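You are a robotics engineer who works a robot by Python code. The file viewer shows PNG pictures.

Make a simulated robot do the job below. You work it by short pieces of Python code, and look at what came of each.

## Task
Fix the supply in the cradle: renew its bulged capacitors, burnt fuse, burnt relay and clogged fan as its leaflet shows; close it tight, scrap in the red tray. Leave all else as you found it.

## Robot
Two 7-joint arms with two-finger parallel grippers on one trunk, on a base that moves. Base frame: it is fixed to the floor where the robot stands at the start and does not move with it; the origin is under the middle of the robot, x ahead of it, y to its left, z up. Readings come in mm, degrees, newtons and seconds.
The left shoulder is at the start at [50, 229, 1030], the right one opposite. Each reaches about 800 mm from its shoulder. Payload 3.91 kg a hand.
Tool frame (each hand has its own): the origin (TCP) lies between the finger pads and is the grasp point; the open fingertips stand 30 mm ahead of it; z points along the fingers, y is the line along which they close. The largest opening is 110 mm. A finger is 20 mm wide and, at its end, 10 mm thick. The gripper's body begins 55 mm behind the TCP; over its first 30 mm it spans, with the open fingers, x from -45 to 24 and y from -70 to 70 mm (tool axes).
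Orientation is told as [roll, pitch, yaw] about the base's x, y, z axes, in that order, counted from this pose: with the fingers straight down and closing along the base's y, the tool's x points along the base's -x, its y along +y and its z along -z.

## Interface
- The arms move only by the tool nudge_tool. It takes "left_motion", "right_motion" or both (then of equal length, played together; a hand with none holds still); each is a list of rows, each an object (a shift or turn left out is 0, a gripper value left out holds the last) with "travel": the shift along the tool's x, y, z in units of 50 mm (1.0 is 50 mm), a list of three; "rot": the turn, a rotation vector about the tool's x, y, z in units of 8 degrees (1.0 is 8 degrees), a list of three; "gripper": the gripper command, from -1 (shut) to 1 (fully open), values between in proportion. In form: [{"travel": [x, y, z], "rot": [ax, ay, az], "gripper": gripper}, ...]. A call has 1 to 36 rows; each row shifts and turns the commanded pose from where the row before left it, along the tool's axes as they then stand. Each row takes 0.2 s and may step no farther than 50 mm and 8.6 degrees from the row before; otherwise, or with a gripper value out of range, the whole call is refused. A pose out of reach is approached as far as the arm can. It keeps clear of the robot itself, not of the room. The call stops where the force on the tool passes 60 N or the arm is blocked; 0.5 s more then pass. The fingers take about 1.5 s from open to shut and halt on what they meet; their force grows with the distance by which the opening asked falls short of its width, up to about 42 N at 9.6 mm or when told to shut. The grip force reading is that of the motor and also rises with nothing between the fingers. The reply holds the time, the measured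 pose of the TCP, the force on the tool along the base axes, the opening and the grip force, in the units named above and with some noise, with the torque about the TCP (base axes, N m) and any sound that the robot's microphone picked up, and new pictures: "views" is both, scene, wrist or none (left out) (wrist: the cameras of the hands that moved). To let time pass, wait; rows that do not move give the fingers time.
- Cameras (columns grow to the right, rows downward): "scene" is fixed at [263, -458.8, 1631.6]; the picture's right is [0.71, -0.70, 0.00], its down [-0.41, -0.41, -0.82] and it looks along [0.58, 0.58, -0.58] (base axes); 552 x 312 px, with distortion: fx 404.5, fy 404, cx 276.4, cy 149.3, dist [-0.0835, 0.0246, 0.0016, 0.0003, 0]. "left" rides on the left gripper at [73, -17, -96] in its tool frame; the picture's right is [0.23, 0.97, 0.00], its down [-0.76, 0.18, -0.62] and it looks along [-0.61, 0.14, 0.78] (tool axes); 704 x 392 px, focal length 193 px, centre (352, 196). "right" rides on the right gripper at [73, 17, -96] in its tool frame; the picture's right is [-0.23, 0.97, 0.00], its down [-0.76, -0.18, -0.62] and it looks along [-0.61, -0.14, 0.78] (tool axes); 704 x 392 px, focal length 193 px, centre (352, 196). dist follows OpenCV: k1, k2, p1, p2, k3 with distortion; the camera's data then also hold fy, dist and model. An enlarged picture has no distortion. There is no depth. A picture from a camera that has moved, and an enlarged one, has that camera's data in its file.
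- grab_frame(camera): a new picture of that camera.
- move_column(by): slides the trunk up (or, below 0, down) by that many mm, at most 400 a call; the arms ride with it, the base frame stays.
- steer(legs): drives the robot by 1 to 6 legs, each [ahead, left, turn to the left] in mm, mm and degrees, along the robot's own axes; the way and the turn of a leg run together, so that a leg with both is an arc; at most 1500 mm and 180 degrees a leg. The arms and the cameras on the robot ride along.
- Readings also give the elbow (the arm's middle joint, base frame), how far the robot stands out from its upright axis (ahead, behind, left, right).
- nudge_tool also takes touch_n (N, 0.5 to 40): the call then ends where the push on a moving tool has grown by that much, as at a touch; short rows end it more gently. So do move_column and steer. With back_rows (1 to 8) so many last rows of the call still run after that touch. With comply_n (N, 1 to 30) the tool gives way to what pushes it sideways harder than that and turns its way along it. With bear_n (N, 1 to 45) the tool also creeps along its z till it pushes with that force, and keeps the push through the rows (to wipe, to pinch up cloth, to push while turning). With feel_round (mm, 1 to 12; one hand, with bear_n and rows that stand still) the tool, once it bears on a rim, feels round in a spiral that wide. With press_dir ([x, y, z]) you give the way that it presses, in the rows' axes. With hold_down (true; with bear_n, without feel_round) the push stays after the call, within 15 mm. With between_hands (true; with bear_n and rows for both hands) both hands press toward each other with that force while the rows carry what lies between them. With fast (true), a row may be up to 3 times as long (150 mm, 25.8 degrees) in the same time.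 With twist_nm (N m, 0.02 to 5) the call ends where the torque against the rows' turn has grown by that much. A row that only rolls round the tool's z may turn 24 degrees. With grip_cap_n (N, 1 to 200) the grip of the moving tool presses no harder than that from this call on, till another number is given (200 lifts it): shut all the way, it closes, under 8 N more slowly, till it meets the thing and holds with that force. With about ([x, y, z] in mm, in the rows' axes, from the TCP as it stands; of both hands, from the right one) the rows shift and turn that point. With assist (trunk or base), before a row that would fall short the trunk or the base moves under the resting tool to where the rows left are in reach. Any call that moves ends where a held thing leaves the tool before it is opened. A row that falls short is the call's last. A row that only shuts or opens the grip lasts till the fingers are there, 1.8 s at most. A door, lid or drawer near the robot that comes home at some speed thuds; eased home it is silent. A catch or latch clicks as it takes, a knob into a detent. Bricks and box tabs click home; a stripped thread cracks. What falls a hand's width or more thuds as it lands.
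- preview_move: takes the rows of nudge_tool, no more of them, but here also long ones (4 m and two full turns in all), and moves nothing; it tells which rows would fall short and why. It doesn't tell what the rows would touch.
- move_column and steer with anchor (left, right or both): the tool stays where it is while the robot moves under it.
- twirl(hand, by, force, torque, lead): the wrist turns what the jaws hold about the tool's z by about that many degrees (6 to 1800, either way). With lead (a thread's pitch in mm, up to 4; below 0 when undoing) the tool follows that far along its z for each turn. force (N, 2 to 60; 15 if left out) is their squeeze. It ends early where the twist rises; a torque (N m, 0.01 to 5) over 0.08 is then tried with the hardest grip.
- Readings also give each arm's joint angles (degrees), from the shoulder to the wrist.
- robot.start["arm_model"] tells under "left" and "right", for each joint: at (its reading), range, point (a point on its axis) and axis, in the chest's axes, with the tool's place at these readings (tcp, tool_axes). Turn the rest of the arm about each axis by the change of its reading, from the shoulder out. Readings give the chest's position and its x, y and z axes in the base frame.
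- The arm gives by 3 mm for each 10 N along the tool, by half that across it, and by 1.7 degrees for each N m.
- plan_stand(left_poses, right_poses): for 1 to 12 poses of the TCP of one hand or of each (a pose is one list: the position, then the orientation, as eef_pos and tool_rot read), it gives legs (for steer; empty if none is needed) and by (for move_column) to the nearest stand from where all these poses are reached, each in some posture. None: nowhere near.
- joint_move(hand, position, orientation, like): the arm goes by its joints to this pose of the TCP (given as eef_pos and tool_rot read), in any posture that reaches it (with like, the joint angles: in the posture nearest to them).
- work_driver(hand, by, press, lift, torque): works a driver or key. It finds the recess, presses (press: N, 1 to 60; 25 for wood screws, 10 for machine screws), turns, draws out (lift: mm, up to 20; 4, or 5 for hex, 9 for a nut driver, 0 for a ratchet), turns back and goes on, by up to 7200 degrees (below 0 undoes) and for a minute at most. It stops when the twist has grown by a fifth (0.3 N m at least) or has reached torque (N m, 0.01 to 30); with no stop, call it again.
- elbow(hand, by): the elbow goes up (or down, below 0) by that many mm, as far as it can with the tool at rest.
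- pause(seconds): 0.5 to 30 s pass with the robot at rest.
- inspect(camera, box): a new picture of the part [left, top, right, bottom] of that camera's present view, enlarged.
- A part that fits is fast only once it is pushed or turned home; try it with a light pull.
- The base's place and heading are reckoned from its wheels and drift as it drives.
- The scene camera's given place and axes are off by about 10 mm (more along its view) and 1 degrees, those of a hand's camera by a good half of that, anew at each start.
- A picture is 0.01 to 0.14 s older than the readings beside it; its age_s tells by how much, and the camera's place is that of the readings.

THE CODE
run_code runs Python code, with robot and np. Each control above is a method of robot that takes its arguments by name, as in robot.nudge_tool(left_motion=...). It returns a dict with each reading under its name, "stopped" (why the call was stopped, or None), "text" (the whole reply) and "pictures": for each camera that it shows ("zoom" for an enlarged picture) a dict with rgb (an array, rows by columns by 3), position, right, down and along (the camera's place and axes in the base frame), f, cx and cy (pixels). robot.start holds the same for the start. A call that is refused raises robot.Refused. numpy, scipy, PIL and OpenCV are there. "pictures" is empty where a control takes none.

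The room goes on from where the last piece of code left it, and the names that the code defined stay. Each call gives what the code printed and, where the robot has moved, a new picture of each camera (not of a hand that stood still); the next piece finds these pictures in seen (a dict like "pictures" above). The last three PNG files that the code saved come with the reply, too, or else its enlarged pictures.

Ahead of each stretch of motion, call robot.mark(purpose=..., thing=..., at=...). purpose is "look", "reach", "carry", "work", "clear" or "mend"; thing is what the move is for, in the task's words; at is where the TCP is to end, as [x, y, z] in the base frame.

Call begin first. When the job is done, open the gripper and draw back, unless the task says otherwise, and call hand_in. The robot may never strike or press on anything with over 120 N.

Request:
begin()

```text
The code runs in /workdir/runs/start0.
time: 0.0
left_eef_pos: [314.3, 160.1, 1200.6]
left_tool_rot: [-0.2, 0.0, 0.1]
left_force: [0.5, 0.2, -0.7]
left_torque: [0.0, 0.0, -0.02]
left_opening: 110.0
left_finger_force: 0.1
left_joint angles: [147.1, 36.5, -94.6, 92.3, -40.0, 115.2, -114.1]
left_elbow: [191.4, 397.3, 1246.0]
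right_eef_pos: [343.8, -70.3, 1237.5]
right_tool_rot: [-0.1, 0.0, 0.0]
right_force: [1.2, 0.1, 0.6]
right_torque: [-0.02, -0.01, 0.01]
right_opening: 109.6
right_finger_force: 0.0
right_joint angles: [148.0, 16.7, -97.7, 70.9, -38.1, 115.2, -117.4]
right_elbow: [212.8, -300.2, 1286.9]
trunk travel left (down, up): [-250.0, 253.0]
robot x, y, heading: [-1.9, -1.4, -0.0]
stands out: [391.0, 295.0, 461.0, 365.0]
chest position: [-0.1, 0.1, 1030.2]
chest axes: [[1.0, 0.0, 0.0], [0.0, 1.0, 0.0], [0.0, 0.0, 1.0]]
at 0 s; pictures: scene, right, left
```

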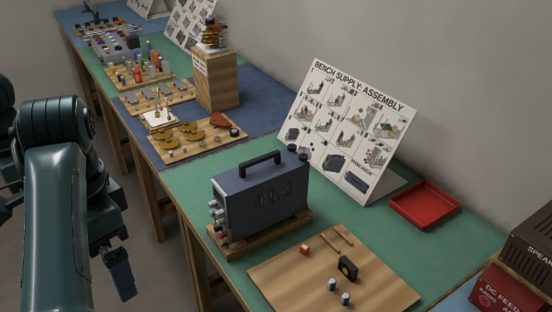

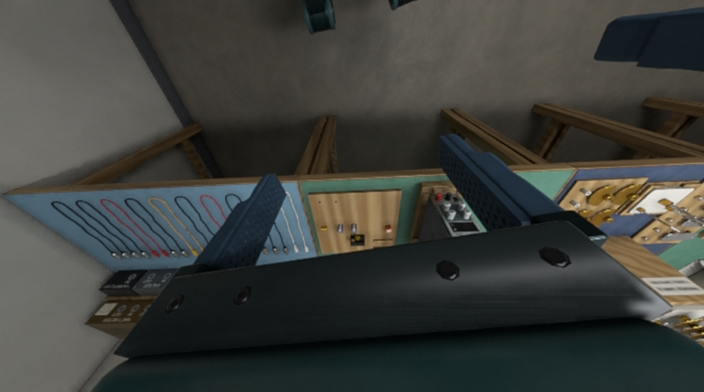

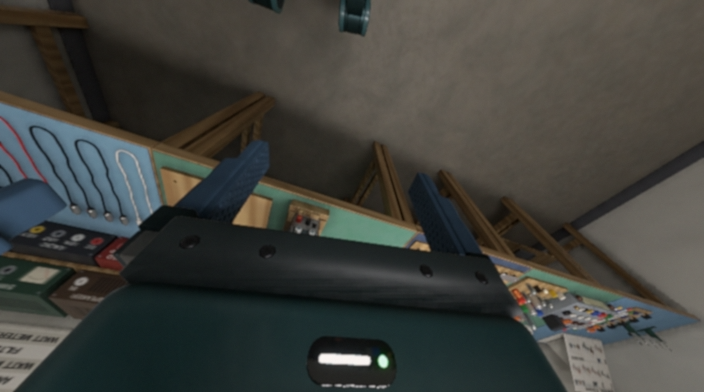

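```python
import cv2
from PIL import Image
print(robot.start.keys())
r=robot.inspect(camera="scene",box=[270,50,430,210])
z=r['pictures']['zoom']; print(z['rgb'].shape, {k:v for k,v in z.items() if k!='rgb'})
Image.fromarray(z['rgb']).save('a.png')
r=robot.inspect(camera="scene",box=[190,130,340,270])
Image.fromarray(r['pictures']['zoom']['rgb']).save('b.png')
r=robot.inspect(camera="scene",box=[240,200,430,312])
Image.fromarray(r['pictures']['zoom']['rgb']).save('c.png')
print(robot.start['arm_model'])
```

```text
dict_keys(['stopped', 'text', 'time', 'left_eef_pos', 'left_tool_rot', 'left_force', 'left_torque', 'left_opening', 'left_finger_force', 'left_joint angles', 'left_elbow', 'right_eef_pos', 'right_tool_rot', 'right_force', 'right_torque', 'right_opening', 'right_finger_force', 'right_joint angles', 'right_elbow', 'trunk travel left (down, up)', 'robot x, y, heading', 'stands out', 'chest position', 'chest axes', 'pictures', 'arm_model'])
(315, 552, 3) {'position': array([ 263. , -458.8, 1631.6]), 'right': array([ 0.71  , -0.7042,  0.    ]), 'down': array([-0.4056, -0.4089, -0.8175]), 'along': array([ 0.5757,  0.5804, -0.576 ]), 'f': 781.6, 'cx': 131.2, 'cy': 195.7, 'age_s': 0.022}
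{'left': {'at': [147.05, 36.52, -94.59, 92.34, -40.04, 115.16, -114.14], 'range': [[-66.0, 170.0], [-23.0, 147.0], [-147.0, 147.0], [2.0, 144.0], [-164.0, 164.0], [-115.0, 115.0], [-172.0, 172.0]], 'point': [[50.0, 164.6, 0.0], [50.0, 229.0, 0.0], [90.6, 284.3, 62.7], [193.3, 397.4, 218.2], [238.0, 329.5, 272.9], [313.8, 161.3, 359.9], [313.8, 161.2, 304.9]], 'axis': [[0.0, -1.0, 0.0], [-0.8392, 0.0, 0.5439], [-0.4371, -0.5951, -0.6744], [0.8106, 0.0643, -0.5821], [-0.3716, 0.8247, -0.4264], [0.9118, 0.4107, -0.0003], [-0.0003, 0.0013, 1.0]], 'slides': [False, False, False, False, False, False, False], 'tcp': [313.9, 161.0, 169.9], 'tool_axes': [[-1.0, -0.0019, -0.0003], [-0.0019, 1.0, -0.0013], [0.0003, -0.0013, -1.0]]}, 'right': {'at': [148.0, 16.65, -97.69, 70.93, -38.06, 115.16, -117.35], 'range': [[-66.0, 170.0], [-23.0, 147.0], [-147.0, 147.0], [2.0, 144.0], [-164.0, 164.0], [-115.0, 115.0], [-172.0, 172.0]], 'point': [[50.0, -164.6, 0.0], [50.0, -229.0, 0.0], [97.2, -255.6, 75.6], [212.7, -298.8, 255.3], [260.4, -233.3, 310.4], [345.1, -69.3, 397.3], [345.2, -69.3, 342.3]], 'axis': [[0.0, -1.0, 0.0], [0.848, 0.0, -0.53], [0.5077, -0.2865, 0.8125], [-0.8201, 0.1281, 0.5577], [0.4153, 0.8037, 0.4261], [-0.8884, 0.4591, -0.0001], [0.0005, 0.0008, -1.0]], 'slides': [False, False, False, False, False, False, False], 'tcp': [345.2, -69.2, 207.3], 'tool_axes': [[-1.0, -0.0004, -0.0005], [-0.0004, 1.0, 0.0008], [0.0005, 0.0008, -1.0]]}}
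at 0 s; pictures: a.png, b.png, c.png
```

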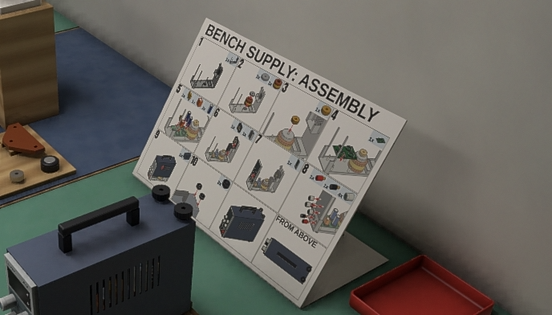

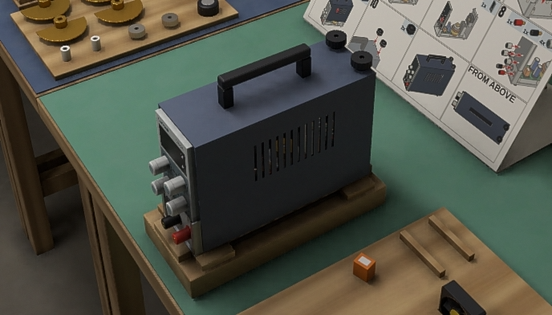

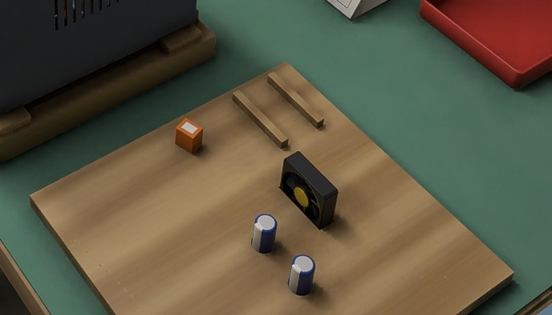

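```python
def zoom(cam,box):
    r=robot.inspect(camera=cam,box=[float(b) for b in box]); return r['pictures']['zoom']
def mosaic(cam,box,scale=6,W=None,H=None):
    # stitch zoom tiles into a virtual pinhole picture
    W0,H0=(552,312) if cam=='scene' else (704,392)
    tw,th=W0/scale,H0/scale
    tiles=[]
    x=box[0]
    while True:
        y=box[1]
        while True:
            xx=min(x,W0-tw); yy=min(y,H0-th)
            tiles.append(zoom(cam,[xx,yy,xx+tw,yy+th]))
            if y+th>=box[3]: break
            y+=th*0.9
        if x+tw>=box[2]: break
        x+=tw*0.9
    return tiles
def stitch(tiles):
    f=max(t['f'] for t in tiles)
    # extents in normalised coords
    ex=[]
    for t in tiles:
        h,w=t['rgb'].shape[:2]
        ex.append([(0-t['cx'])/t['f'],(0-t['cy'])/t['f'],(w-t['cx'])/t['f'],(h-t['cy'])/t['f']])
    ex=np.array(ex); x0,y0=ex[:,0].min(),ex[:,1].min(); x1,y1=ex[:,2].max(),ex[:,3].max()
    W=int((x1-x0)*f);H=int((y1-y0)*f)
    acc=np.zeros((H,W,3));wt=np.zeros((H,W,1))
    for t in tiles:
        s=f/t['f']
        M=np.array([[s,0,-t['cx']*s-x0*f],[0,s,-t['cy']*s-y0*f]])
        h,w=t['rgb'].shape[:2]
        m=np.ones((h,w),np.float32); m[:2]=0;m[-2:]=0;m[:,:2]=0;m[:,-2:]=0
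        a=cv2.warpAffine(t['rgb'],M,(W,H),flags=cv2.INTER_CUBIC).astype(float)
        mm=cv2.warpAffine(m,M,(W,H))[...,None]
        acc+=a*mm;wt+=mm
    o=dict(tiles[0]); o['rgb']=np.clip(acc/np.maximum(wt,1e-6),0,255).astype(np.uint8); o['f']=f;o['cx']=-x0*f;o['cy']=-y0*f
    return o
def big(cam,box,scale=6): return stitch(mosaic(cam,box,scale))
def save(p,name,k=1.0):
    a=p['rgb'] if isinstance(p,dict) else p
    if k!=1: a=cv2.resize(a,None,fx=k,fy=k,interpolation=cv2.INTER_CUBIC)
    Image.fromarray(a).save(name)
L=big('scene',[270,55,420,210]); print(L['rgb'].shape,L['f'],L['cx'],L['cy']); save(L,'a.png',1.3)
S=big('scene',[195,135,320,265]); save(S,'b.png',1.2)
B=big('scene',[240,215,425,312]); save(B,'c.png')
```

```text
(1175, 1064, 3) 2417.3 38.40175496964152 576.6828600578134
at 0 s; pictures: a.png, b.png, c.png
```

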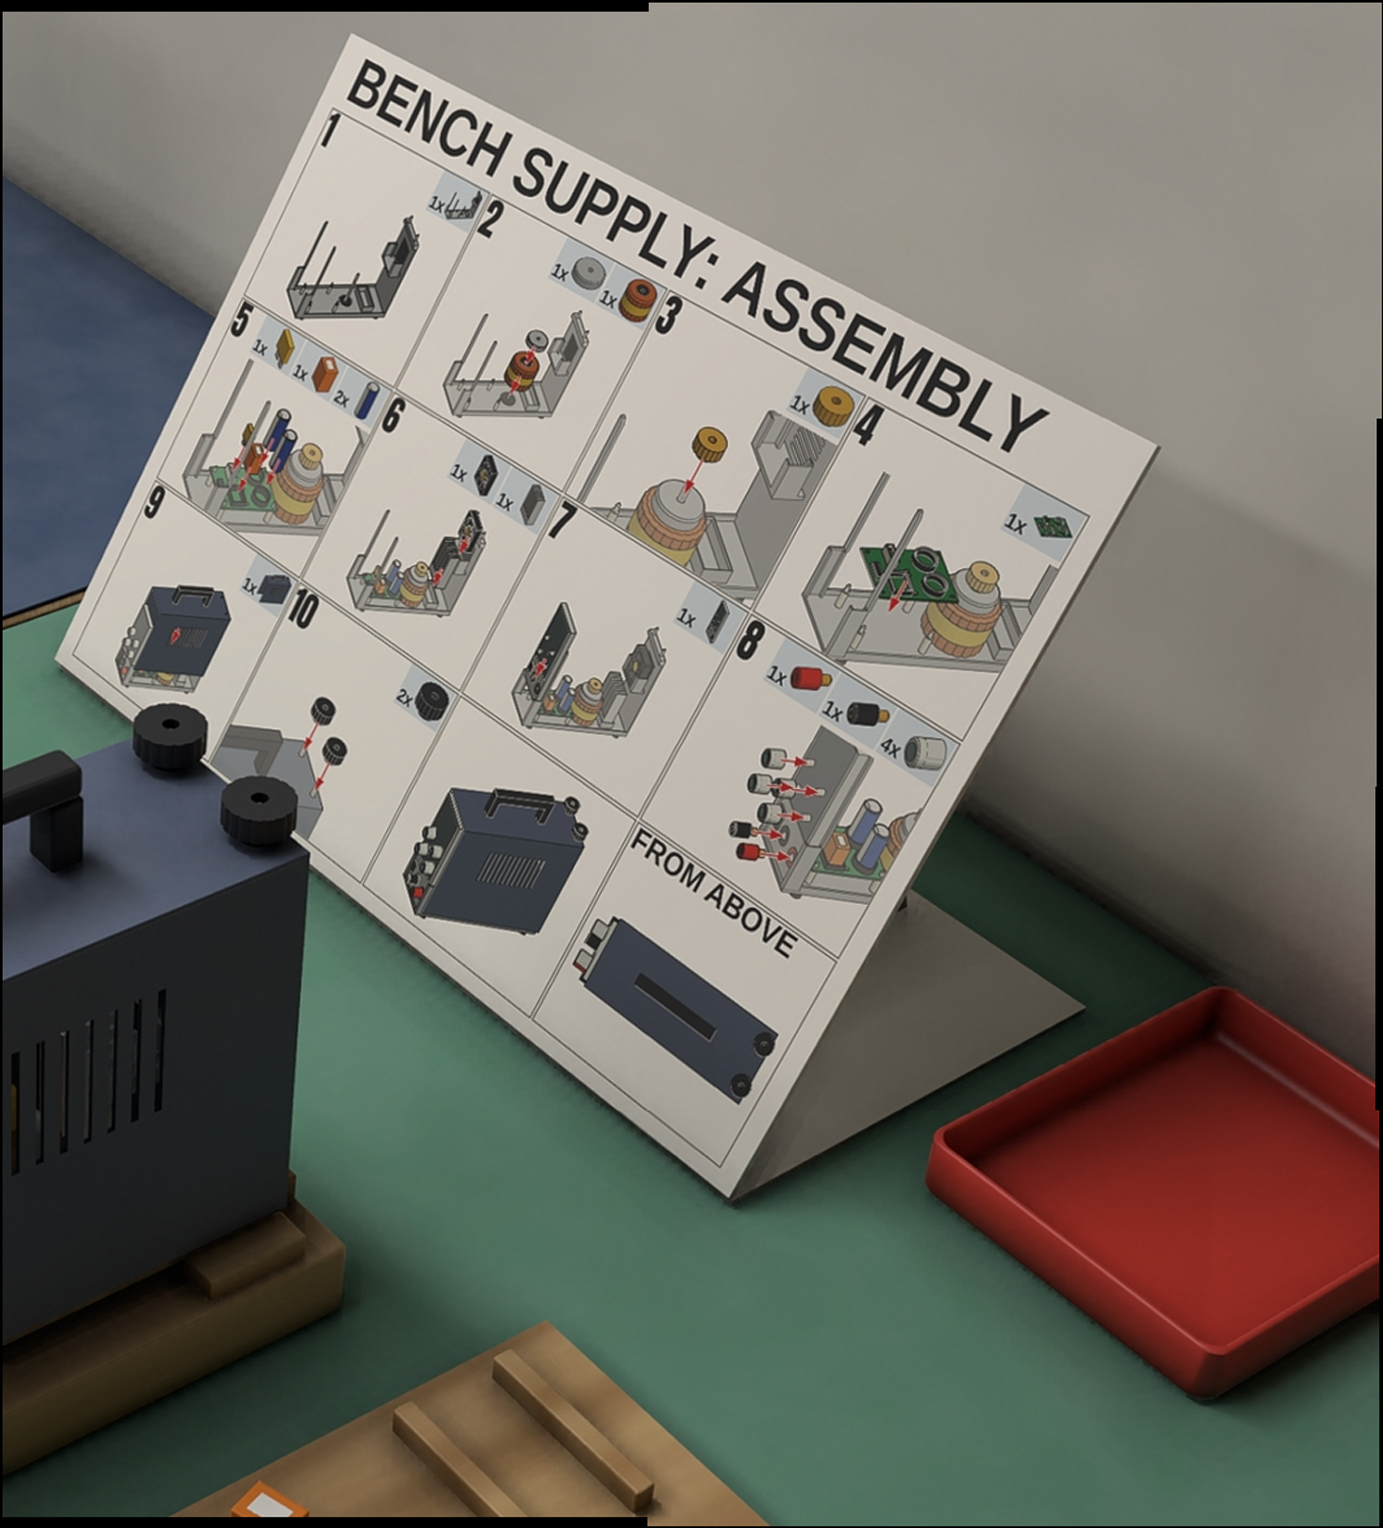

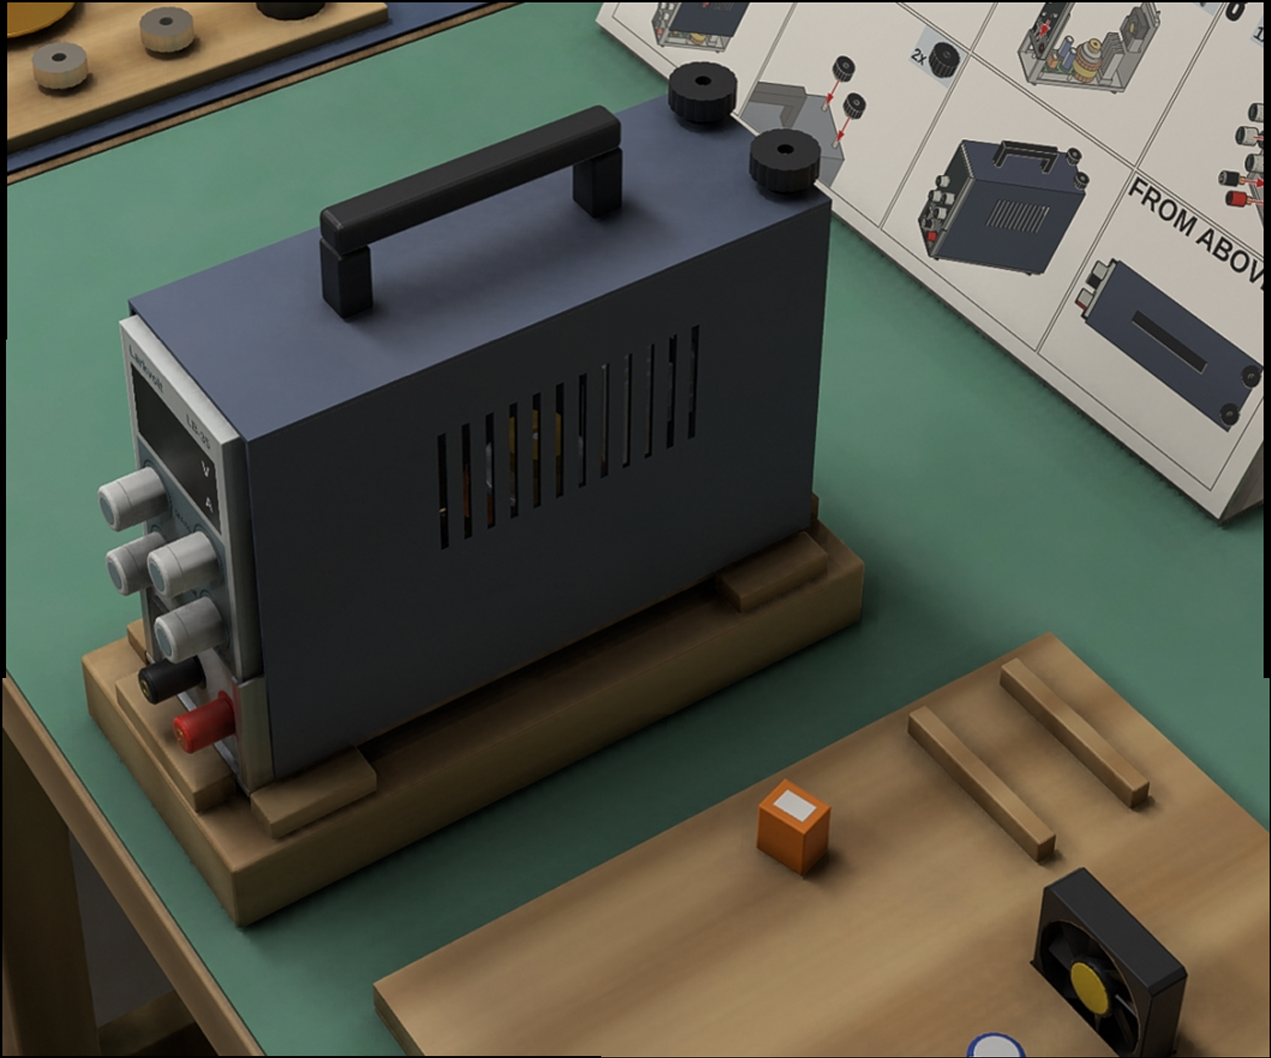

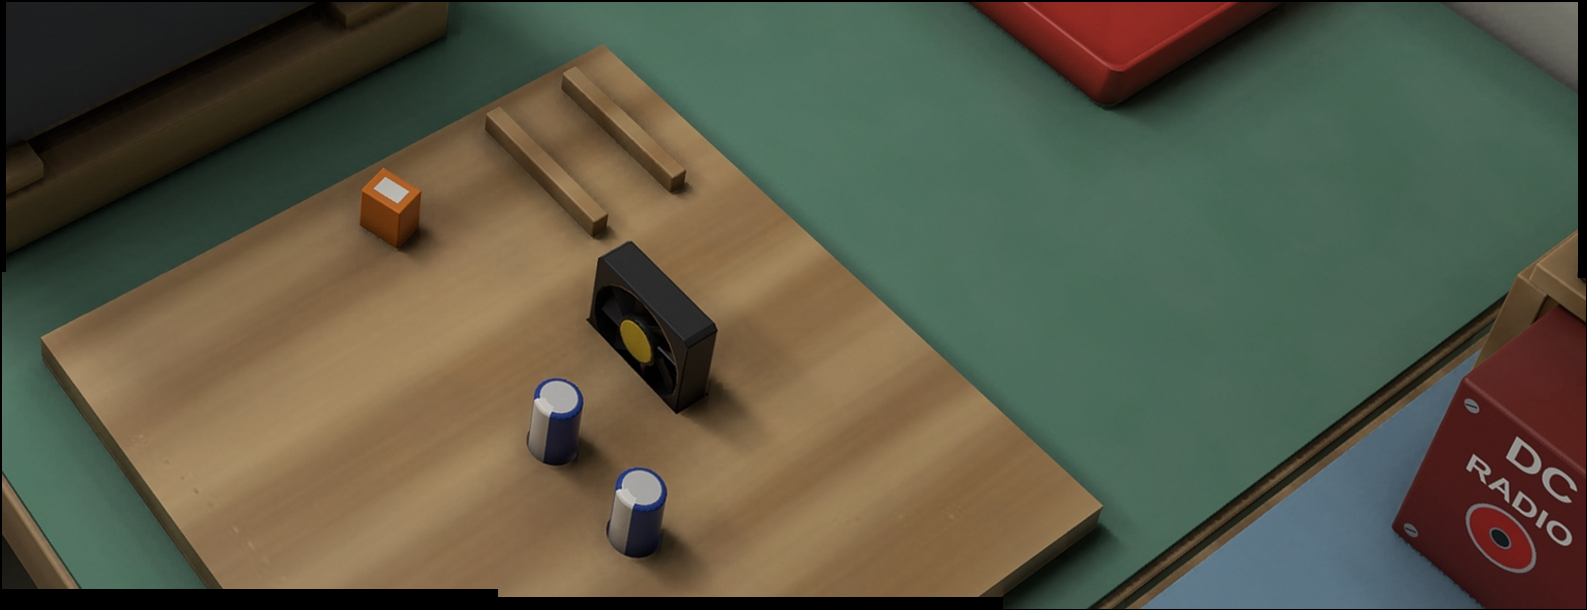

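```python
src=np.float32([[352,33],[1160,447],[733,1198],[55,660]])/1.3
dst=np.float32([[0,0],[2000,0],[2000,1600],[0,1600]])
Hm=cv2.getPerspectiveTransform(src,dst)
R_=cv2.warpPerspective(L['rgb'],Hm,(2000,1600),flags=cv2.INTER_CUBIC)
save(R_[600:1120,40:1040],'a.png',1.5)
RB=big('right',[295,175,490,255]); save(RB,'b.png',1.2)
LB=big('left',[150,160,340,245]); save(LB,'c.png',1.0)
print({k:v for k,v in RB.items() if k!='rgb'});print({k:v for k,v in LB.items() if k!='rgb'})
```

```text
{'position': array([ 273.8,  -52.2, 1331.6]), 'right': array([2.271e-01, 9.739e-01, 5.000e-04]), 'down': array([ 0.7612, -0.1777,  0.6237]), 'along': array([ 0.6074, -0.1412, -0.7817]), 'f': 1157.8, 'cx': np.float64(342.1000000000001), 'cy': np.float64(126.1), 'age_s': 0.015}
{'position': array([ 241.4,  142.3, 1294.8]), 'right': array([-2.286e-01,  9.735e-01, -4.000e-04]), 'down': array([0.7603, 0.1788, 0.6245]), 'along': array([ 0.608 ,  0.1425, -0.7811]), 'f': 1157.8, 'cx': np.float64(1212.3), 'cy': np.float64(216.1), 'age_s': 0.032}
at 0 s; pictures: a.png, b.png, c.png
```

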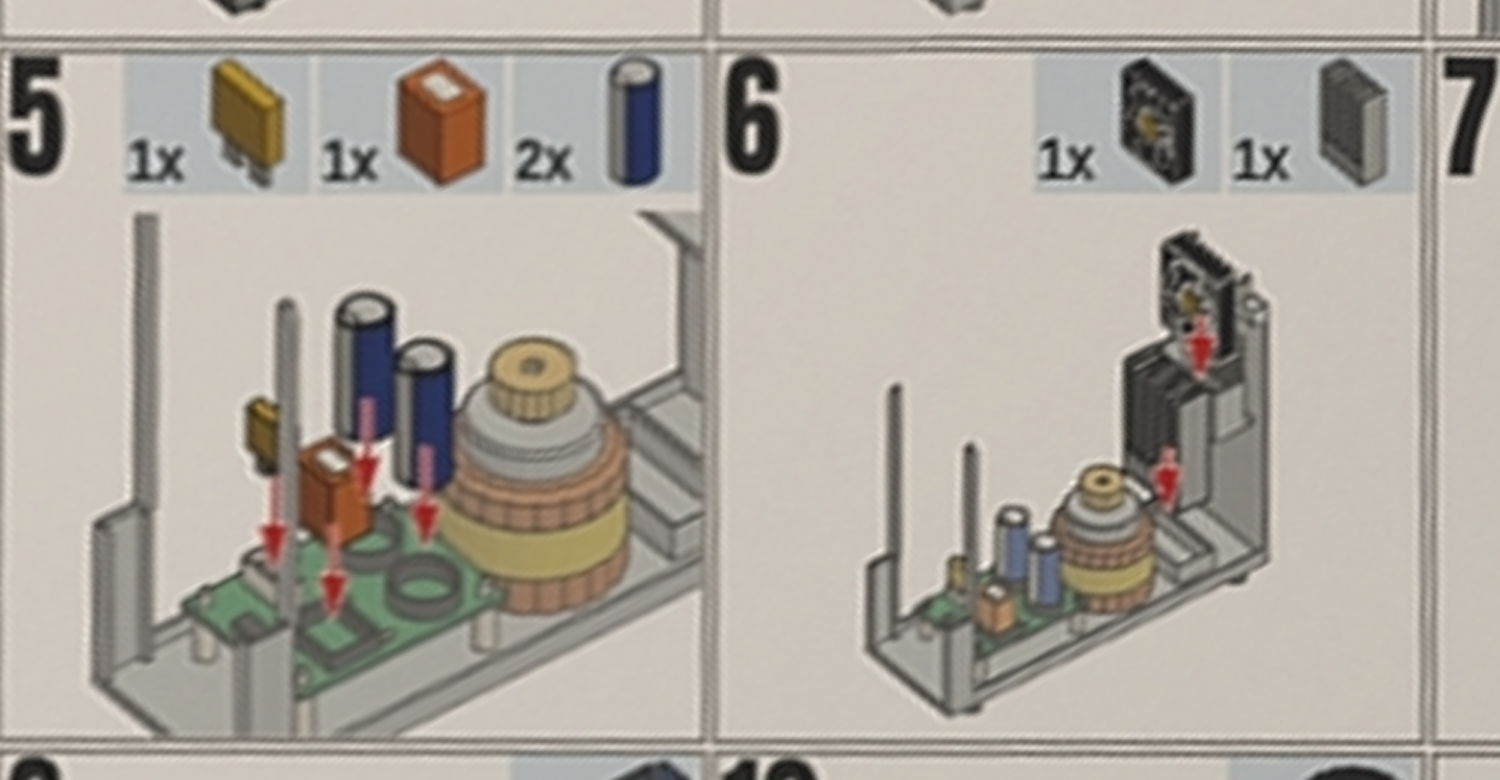

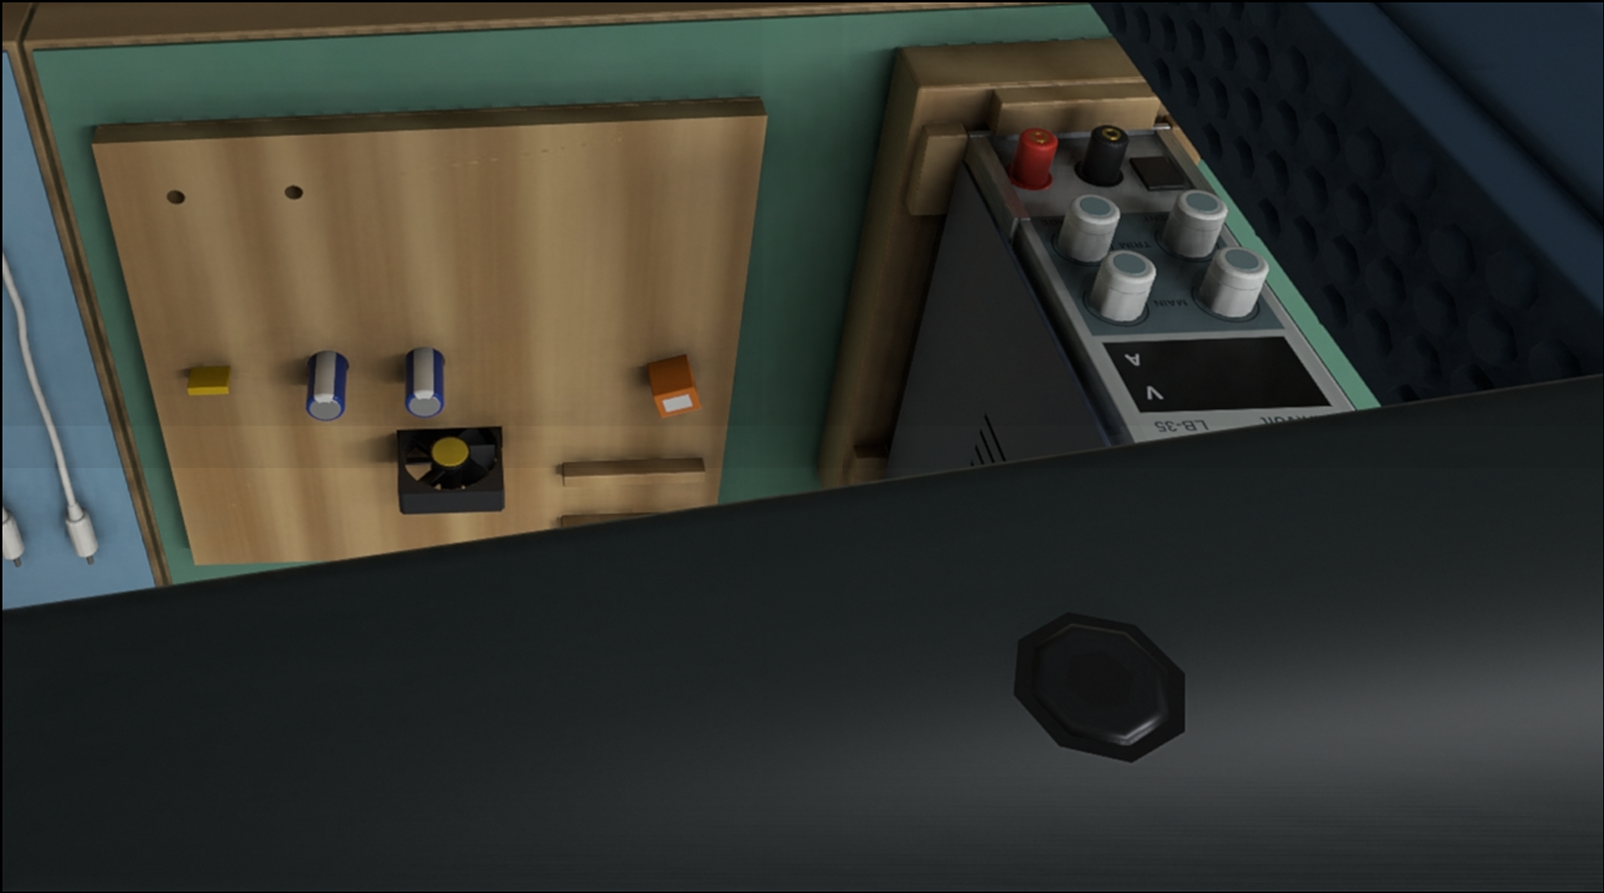

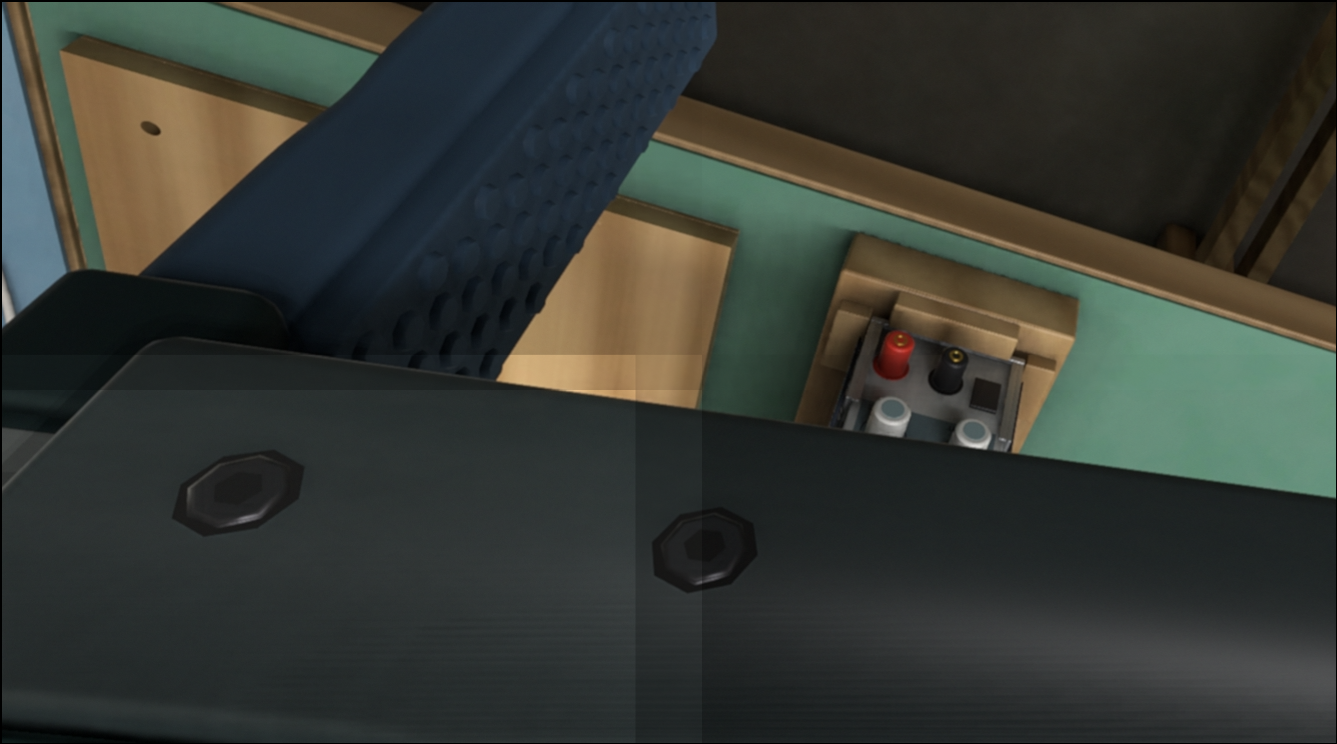

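```python
def ray(p,u,v,k=1.0):
    u=(u+.5)/k-.5;v=(v+.5)/k-.5
    d=np.array(p['along'])+np.array(p['right'])*(u-p['cx'])/p['f']+np.array(p['down'])*(v-p['cy'])/p['f']
    return np.array(p['position'],float),d/np.linalg.norm(d)
def tri(*rays):
    A=np.zeros((3,3));b=np.zeros(3)
    for o,d in rays:
        M=np.eye(3)-np.outer(d,d);A+=M;b+=M@o
    x=np.linalg.solve(A,b)
    return x.round(1),[round(float(np.linalg.norm(np.cross(x-o,d))),1) for o,d in rays]
def onz(r,z):
    o,d=r; return (o+d*(z-o[2])/d[2]).round(1)
def proj(p,X,k=1.0):
    d=np.array(X,float)-p['position']; a=d@p['along']
    return ((np.array([d@p['right']/a*p['f']+p['cx'],d@p['down']/a*p['f']+p['cy']])+.5)*k-.5)
np.set_printoptions(suppress=True,precision=2,linewidth=160)
print('board corner',tri(ray(RB,767,115,1.2),ray(B,41,338),ray(LB,738,231)))
print('cap1',tri(ray(RB,425,403,1.2),ray(B,558,397)))
print('cap2',tri(ray(RB,326,406,1.2),ray(B,641,487)))
print('relay',tri(ray(RB,677,403,1.2),ray(B,391,190)))
print('hub',tri(ray(RB,449,451,1.2),ray(B,636,341)))
print('red',tri(ray(RB,1038,137,1.2),ray(S,181,737,1.2),ray(LB,900,340)))
print('black',tri(ray(RB,1110,134,1.2),ray(S,146,686,1.2),ray(LB,955,356)))
print('cr top',tri(ray(RB,918,86,1.2),ray(S,233,872,1.2),ray(LB,843,270)))
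print('cr bot',tri(ray(RB,897,48,1.2),ray(S,240,926,1.2),ray(LB,854,234)))
print('hole',tri(ray(RB,176,197,1.2),ray(LB,150,128)))
print('board far corner',tri(ray(RB,195,564,1.2),ray(B,1102,506)))
```

```text
board corner (array([628.4,   7.4, 882. ]), [8.0, 2.7, 5.5])
cap1 (array([ 732. , -156.8,  913. ]), [7.4, 7.4])
cap2 (array([ 723.5, -200.1,  913.2]), [7.5, 7.5])
relay (array([764. , -47.7, 907.6]), [7.5, 7.5])
hub (array([ 779.5, -156.3,  901.6]), [8.1, 8.1])
red (array([623.1,  93.1, 933.7]), [6.4, 4.1, 2.5])
black (array([627.6, 117.9, 934.2]), [6.5, 3.7, 2.9])
cr top (array([616. ,  60.6, 902.4]), [5.6, 4.0, 1.8])
cr bot (array([615.8,  59.5, 877.2]), [5.5, 4.0, 1.8])
hole (array([ 617.3, -233.7,  888. ]), [2.1, 2.1])
board far corner (array([ 849.8, -308.9,  890.1]), [10.2, 10.2])
at 0 s; pictures: none, as the robot has not moved
```

```python
ALL=big('scene',[150,100,470,312],scale=4)
def topview(p,z,xr,yr,s=1.5,grid=50):
    xs=np.arange(xr[1],xr[0],-1/s); ys=np.arange(yr[1],yr[0],-1/s)
    Y,X=np.meshgrid(ys,xs)
    P=np.stack([X,Y,np.full_like(X,z)],-1)-np.array(p['position'])
    a=P@p['along']; u=P@p['right']/a*p['f']+p['cx']; v=P@p['down']/a*p['f']+p['cy']
    u[a<=0]=-10
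    im=cv2.remap(p['rgb'],u.astype(np.float32),v.astype(np.float32),cv2.INTER_CUBIC)
    im=np.ascontiguousarray(im)
    if grid:
        ov=im.copy()
        for x in np.arange(np.ceil(xr[0]/grid)*grid,xr[1],grid):
            r=int(round((xr[1]-x)*s)); cv2.line(ov,(0,r),(im.shape[1],r),(255,255,0),1); cv2.putText(im,str(int(x)),(2,r-2),0,0.45,(255,255,255),1);cv2.putText(ov,str(int(x)),(2,r-2),0,0.45,(255,255,255),1)
        for y in np.arange(np.ceil(yr[0]/grid)*grid,yr[1],grid):
            c=int(round((yr[1]-y)*s)); cv2.line(ov,(c,0),(c,im.shape[0]),(255,255,0),1); cv2.putText(im,str(int(y)),(c+2,12),0,0.45,(255,255,255),1);cv2.putText(ov,str(int(y)),(c+2,12),0,0.45,(255,255,255),1)
        im=cv2.addWeighted(im,0.7,ov,0.3,0)
    return im
save(topview(ALL,877,[520,1250],[-420,480],1.3),'a.png')
# vertical edge of cover: top front right corner (247,441) over bottom (273,775)
b=onz(ray(S,273,778,1.2),905); print(b)
for z in (1050,1060,1070,1080):
    print(z,onz(ray(S,247,441,1.2),z),onz(ray(S,831,199,1.2),z),onz(ray(S,128,300,1.2),z))
print(onz(ray(S,812,528,1.2),905))
```

```text
[645.9  75.3 905. ]
1050 [ 648.2   75.9 1050. ] [ 862.5   32.5 1050. ] [ 663.8  154.5 1050. ]
1060 [ 641.6   66.7 1060. ] [ 852.2   24.1 1060. ] [ 656.9  144.  1060. ]
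1070 [ 635.    57.5 1070. ] [ 841.9   15.6 1070. ] [ 650.   133.4 1070. ]
1080 [ 628.4   48.3 1080. ] [ 831.5    7.2 1080. ] [ 643.1  122.9 1080. ]
[859.1  29.5 905. ]
at 0 s; pictures: a.png
```

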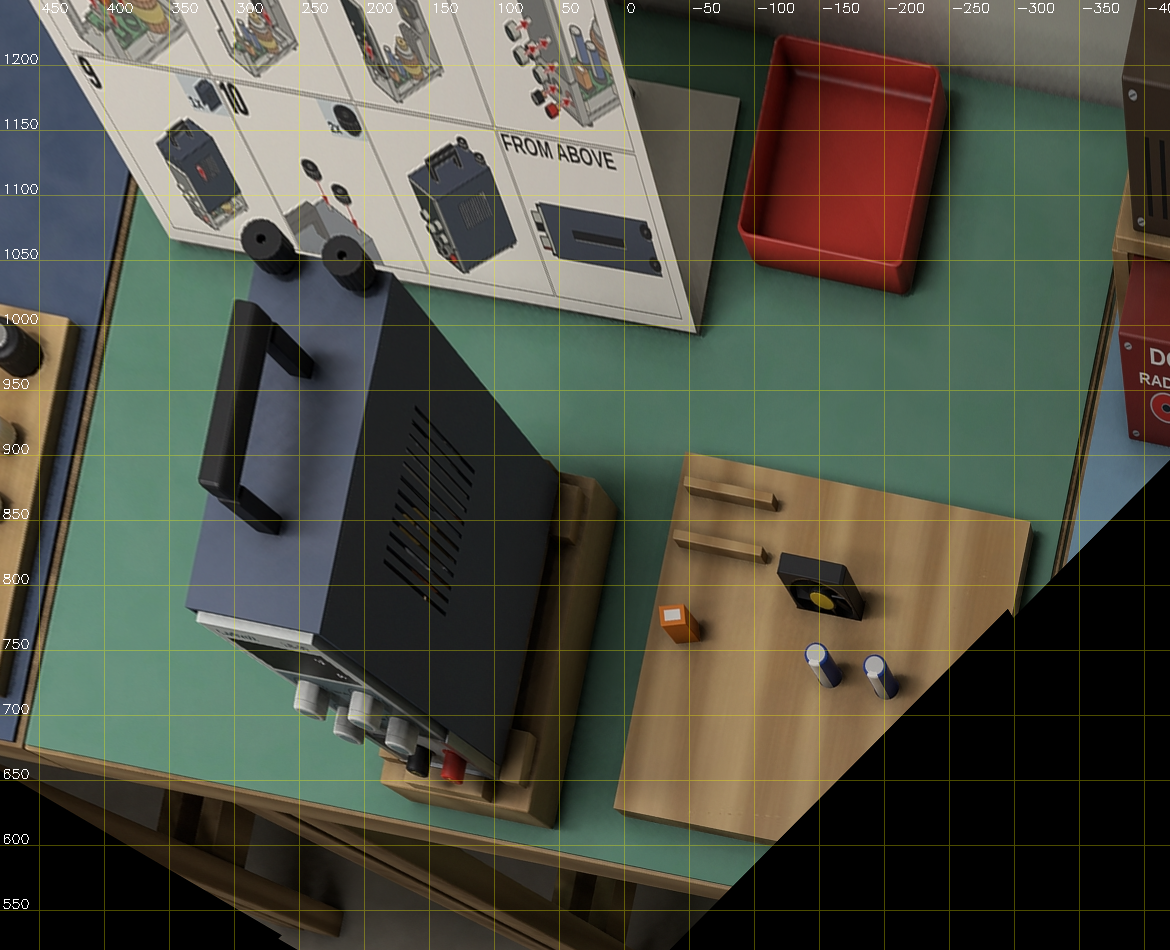

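```python
from scipy.spatial.transform import Rotation as Rot
G=big('left',[200,0,480,130],scale=3); save(G,'a.png')
G2=big('scene',[0,70,230,312],scale=3); save(G2,'b.png')
pl=robot.start['pictures']['left']; pr=robot.start['pictures']['right']
print('wheel',onz(ray(pl,355,33),40),onz(ray(pl,268,10),40),onz(ray(pr,320,32),40),onz(ray(pr,400,8),40))
print('legs',onz(ray(pr,330,116),0),onz(ray(pr,448,110),0),onz(ray(pl,378,143),0),onz(ray(pl,268,97),0))
print('edge',onz(ray(pr,300,178),875),onz(ray(pr,570,163),875))
TH=np.radians(-11.6); U=np.array([np.cos(TH),np.sin(TH),0]);V=np.array([-np.sin(TH),np.cos(TH),0]);O=np.array([646,75,0.])
def W(u,v,z): return O+U*u+V*v+np.array([0,0,z])
def T(X): d=np.array(X,float)-O; return np.array([d@U,d@V,d[2]])
print('robot in table frame',T([0,0,0]))
for n,X in dict(tray=onz(ray(L,1200,1170,1.3),880),trayc1=onz(ray(L,935,1135,1.3),905),trayc2=onz(ray(L,1210,1352,1.3),905),trayc3=onz(ray(L,1220,990,1.3),905),
  leaf=onz(ray(L,733,1200,1.3),877),leaf2=onz(ray(L,55,662,1.3),877),nut1=onz(ray(S,703,80,1.2),1071),nut2=onz(ray(S,786,148,1.2),1071),h1=onz(ray(S,335,222,1.2),1088),h2=onz(ray(S,610,112,1.2),1088),
  cap1=[732,-157,913],cap2=[723.5,-200,913],relay=[764,-48,908],hub=[780,-156,902],hole=[617,-234,888]).items(): print(n,T(X))
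y=-11.6
r=robot.plan_stand(right_poses=[list(W(500,-140,920))+[0,-35,y],list(W(50,40,960))+[0,0,y],list(W(210,40,1080))+[0,0,y],list(W(130,-330,920))+[0,0,y]],left_poses=[list(W(110,40,1260))+[0,0,y],list(W(110,220,1060))+[0,0,y]])
print(r['text'])
```

```text
wheel [205.  148.6  40. ] [ 218.2 -269.4   40. ] [ 197.6 -201.5   40. ] [201.3 202.8  40. ]
legs [ 614.  -280.8    0. ] [752.7 479.1   0. ] [741.9 447.5   0. ] [ 614.5 -296.4    0. ]
edge [ 532.1 -262.6  875. ] [651.2 456.9 875. ]
robot in table frame [-617.72 -203.36    0.  ]
tray [ 512.44 -139.61  880.  ]
trayc1 [424.5  -93.65 905.  ]
trayc2 [ 422.28 -213.14  905.  ]
trayc3 [568.38 -94.85 905.  ]
leaf [367.98 -59.52 877.  ]
leaf2 [356.02 350.85 877.  ]
nut1 [ 207.04   57.61 1071.  ]
nut2 [ 207.32   10.5  1071.  ]
h1 [  53.83   36.67 1088.  ]
h2 [ 156.91   39.25 1088.  ]
cap1 [ 130.89 -209.97  913.  ]
cap2 [ 131.21 -253.8   913.  ]
relay [140.32 -96.76 908.  ]
hub [ 177.71 -199.34  902.  ]
hole [  33.73 -308.52  888.  ]
legs: [[375.0, 0.0, 0.0], [0.0, 0.0, 15.0]]
by: 200.0
at 0 s; pictures: scene, a.png, b.png
```

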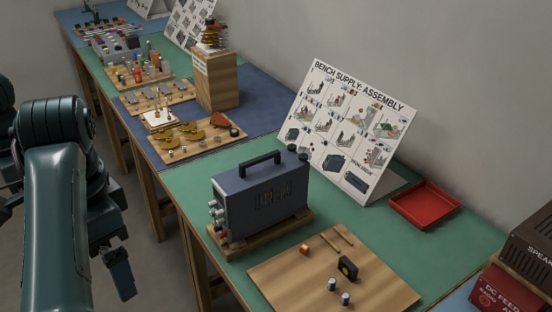

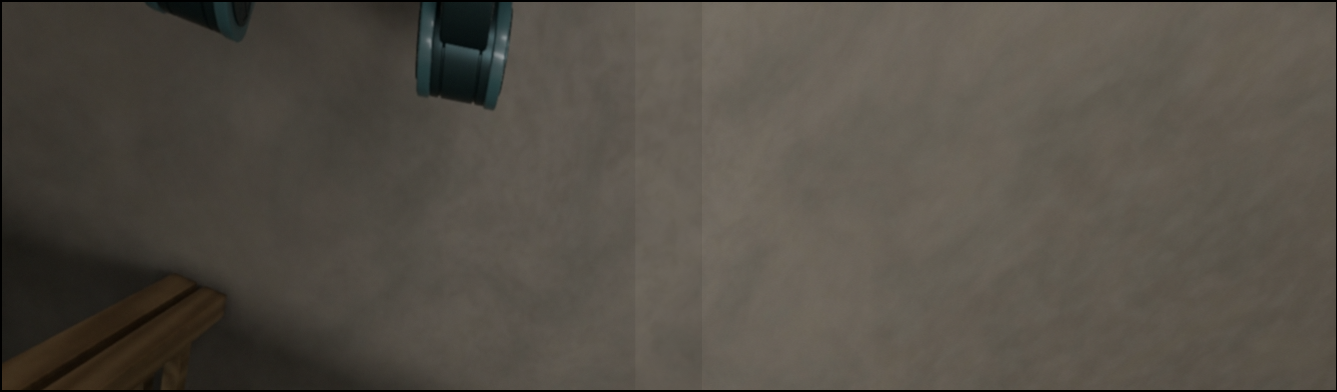

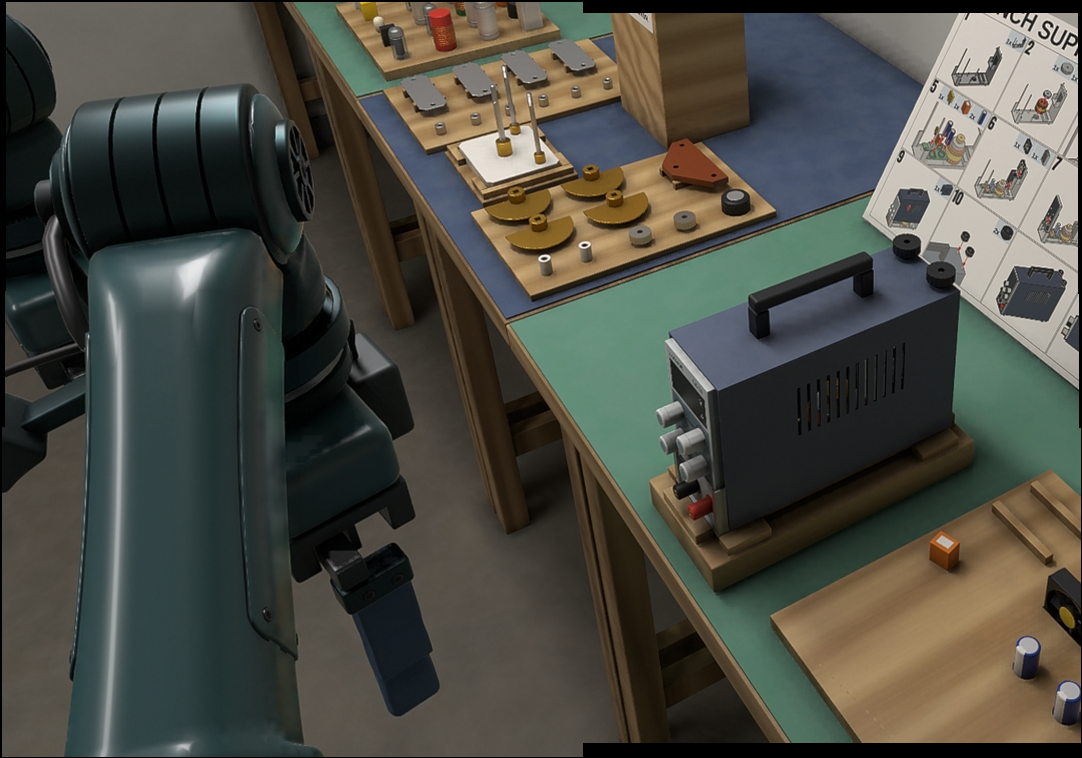

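```python
from scipy.optimize import least_squares
AM=robot.start['arm_model']
R0=np.diag([-1.,1,-1])
def Rof(rpy): return Rot.from_euler('xyz',rpy,degrees=True).as_matrix()@R0
def rpyof(R): return Rot.from_matrix(R@R0.T).as_euler('xyz',degrees=True)
def fk(hand,q,pts=False):
    m=AM[hand]; R=np.eye(3);t=np.zeros(3);P=[]
    for i in range(7):
        a=np.array(m['axis'][i]);a=a/np.linalg.norm(a);p=np.array(m['point'][i])
        P.append(R@p+t)
        Ri=Rot.from_rotvec(a*np.radians(q[i]-m['at'][i])).as_matrix()
        t=t+R@(p-Ri@p);R=R@Ri
    out=(R@np.array(m['tcp'])+t,R@np.array(m['tool_axes']).T)
    return out+(P,) if pts else out
def ik(hand,p,R,q0=None):
    m=AM[hand];rg=np.array(m['range']);mid=rg.mean(1);half=(rg[:,1]-rg[:,0])/2
    q0=np.clip(np.array(m['at'] if q0 is None else q0),rg[:,0]+1,rg[:,1]-1)
    def f(q):
        pp,RR=fk(hand,q); return np.r_[pp-p,200*Rot.from_matrix(RR@R.T).as_rotvec(),1.0*((q-mid)/half)**5]
    s=least_squares(f,q0,bounds=(rg[:,0],rg[:,1]),max_nfev=60)
    return s.x,np.linalg.norm(s.fun[:6])
import time
def test(ub,vb,zc,poses):
    for n,h,p,rpy in poses:
        q,e=ik(h,np.array(p)-[ub,vb,zc],Rof(rpy)); print('  ',n,round(e,1),q.round(0),(fk(h,q,True)[2][3]+[ub,vb,zc]).round(0))
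poses=[('nut','right',[207,58,1090],[0,0,0]),('hole','right',[34,-280,915],[0,0,0]),('fuse','right',[40,55,960],[0,0,0]),('up','right',[40,55,1130],[0,0,0]),('tray','right',[490,-140,915],[0,-35,0]),('tray25','right',[470,-140,915],[0,-25,0]),
('handle','left',[105,38,1095],[0,0,0]),('lift','left',[105,38,1270],[0,0,0]),('down','left',[105,220,1065],[0,0,0])]
for c in [(-260,80,1130),(-260,60,1180),(-240,40,1130)]:
    print(c);test(*c,poses)
```

```text
(-260, 80, 1130)
   nut 0.0 [ 121.   13. -106.   81.  -59.   88. -117.] [  56. -202. 1282.]
   hole 0.0 [  39.   94.  -46.  133.  -93.   83. -139.] [-204. -459. 1145.]
   fuse 0.0 [ 107.   20. -101.  124.  -79.   77.  -79.] [  76. -236. 1215.]
   up 0.0 [133.  21. -96. 112. -49.  86. -93.] [   8. -244. 1330.]
   tray 0.0 [  87.   16.  -98.   35.  -98.   49. -155.] [  93. -216. 1110.]
   tray25 0.0 [  87.   13.  -94.   28.  -95.   61. -163.] [  96. -199. 1112.]
   handle 0.0 [ 126.    8. -100.   95.  -55.   84.  -99.] [  44.  332. 1307.]
   lift 0.0 [ 145.    1. -104.   67.  -35.  102. -115.] [ -29.  296. 1382.]
   down 0.0 [ 124.   42. -104.  118.  -64.   87. -108.] [  -4.  500. 1263.]
(-260, 60, 1180)
   nut 0.0 [ 114.   11. -104.   82.  -66.   85. -113.] [  74. -211. 1300.]
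   hole 0.0 [  57.   88.  -74.  133. -102.   79. -134.] [-183. -478. 1169.]
   fuse 0.0 [  98.   16. -103.  121.  -89.   77.  -76.] [  92. -233. 1218.]
   up 0.0 [126.  17. -97. 115. -56.  81. -88.] [  34. -243. 1357.]
   tray 0.0 [  81.   11.  -98.   28.  -99.   45. -156.] [  94. -207. 1131.]
   tray25 0.0 [  82.    7.  -94.   20.  -95.   57. -164.] [  97. -188. 1135.]
   handle 0.0 [ 119.   12. -101.  102.  -63.   81.  -95.] [  61.  333. 1325.]
   lift 0.0 [ 140.    8. -102.   81.  -40.   95. -110.] [ -10.  312. 1416.]
   down 0.0 [ 116.   46. -104.  122.  -72.   85. -107.] [  -3.  500. 1275.]
(-240, 40, 1130)
   nut 0.0 [ 121.    8. -104.   81.  -58.   87. -112.] [  77. -213. 1286.]
   hole 0.1 [  -7.   97.   -2.  141.  -93.   79. -129.] [-166. -497. 1162.]
   fuse 0.0 [ 108.   11. -101.  121.  -78.   75.  -74.] [ 104. -230. 1223.]
   up 0.0 [133.  14. -93. 109. -48.  84. -88.] [  35. -245. 1336.]
   tray 0.0 [  88.   18. -100.   47. -104.   51. -143.] [ 111. -264. 1116.]
   tray25 0.0 [  88.   16.  -97.   42.  -98.   62. -150.] [ 113. -254. 1118.]
   handle 0.0 [ 127.   16. -100.  104.  -55.   83.  -96.] [  55.  333. 1310.]
   lift 0.0 [ 147.   10. -102.   78.  -35.  101. -112.] [ -16.  303. 1385.]
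   down 0.0 [ 126.   50. -105.  124.  -64.   89. -110.] [ -15.  496. 1251.]
at 0 s; pictures: none, as the robot has not moved
```

```python
LOG=[]
def show(r,keys=None):
    print(r['text'] if keys is None else {k:r.get(k) for k in keys})
tgt=W(-260,60,0)[:2]-np.array([-1.9,-1.4]); th=TH
Vm=np.array([[np.sin(th)/th,-(1-np.cos(th))/th],[(1-np.cos(th))/th,np.sin(th)/th]])
a,l=np.linalg.solve(Vm,tgt); print(a,l)
robot.mark(purpose="reach",thing="the supply in the cradle",at=[float(x) for x in W(84,-10,1237)])
r=robot.steer(legs=[[float(a),float(l),-11.6]]); show(r)
```

```text
384.91395699500544 227.83966627878607
time: 3.0
left_eef_pos: [751.6, 288.6, 1199.3]
left_tool_rot: [-0.1, 0.0, -11.5]
left_force: [-0.1, -0.6, 0.3]
left_torque: [0.0, -0.01, -0.01]
left_opening: 110.0
left_finger_force: 0.0
left_joint angles: [147.1, 36.5, -94.6, 92.3, -40.0, 115.2, -114.1]
left_elbow: [680.8, 544.9, 1247.6]
right_eef_pos: [738.3, 57.2, 1236.7]
right_tool_rot: [0.0, 0.1, -11.6]
right_force: [0.0, 0.3, 0.5]
right_torque: [0.0, 0.06, 0.04]
right_opening: 109.6
right_finger_force: 0.1
right_joint angles: [148.0, 16.6, -97.7, 70.9, -38.1, 115.2, -117.3]
right_elbow: [558.7, -141.1, 1287.0]
trunk travel left (down, up): [-250.0, 253.0]
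robot x, y, heading: [413.8, 194.1, -11.5]
stands out: [391.0, 295.0, 461.0, 365.0]
chest position: [412.7, 194.1, 1029.6]
chest axes: [[0.9797, -0.2006, -0.0001], [0.2006, 0.9797, -0.0001], [0.0002, 0.0001, 1.0]]
at 3 s; pictures: scene, right, left
```

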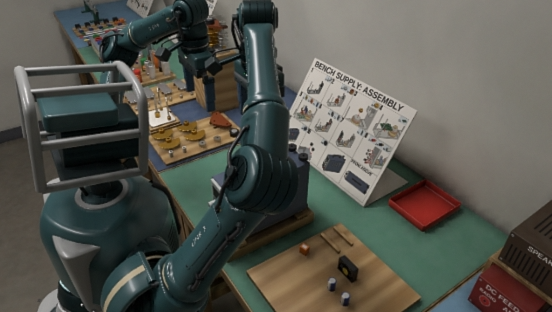

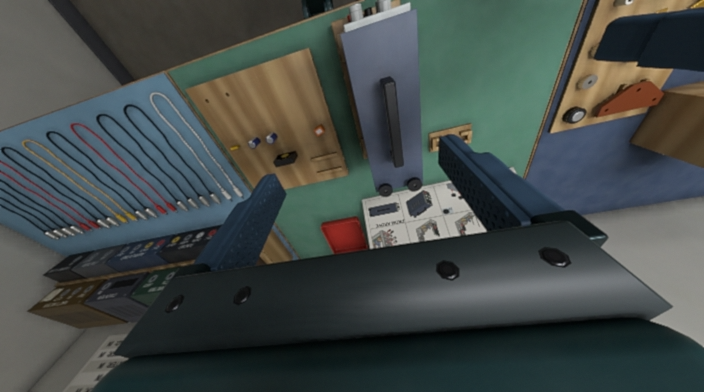

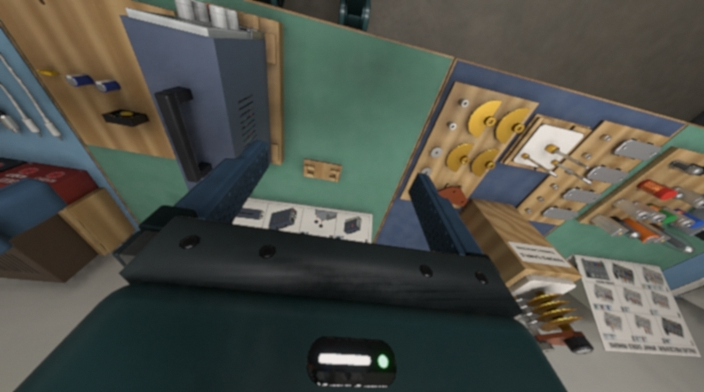

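```python
def still(n=1):
    rs=[robot.grab_frame(camera='right') for _ in range(n)]
    return rs
r=robot.grab_frame(camera='right'); print(r.keys()); print(r['text'])
R1=big('right',[165,0,500,255]); save(R1,'a.png',0.8)
L1=big('left',[20,0,400,240]); save(L1,'b.png',0.75)
print(R1['position'],L1['position'],R1['rgb'].shape,L1['rgb'].shape)
```

```text
dict_keys(['stopped', 'text', 'taken', 'pictures'])
taken
[ 669.3   87.6 1333.2] [ 678.  285. 1295.] (1803, 2605, 3) (1450, 2605, 3)
at 3 s; pictures: b.png
```

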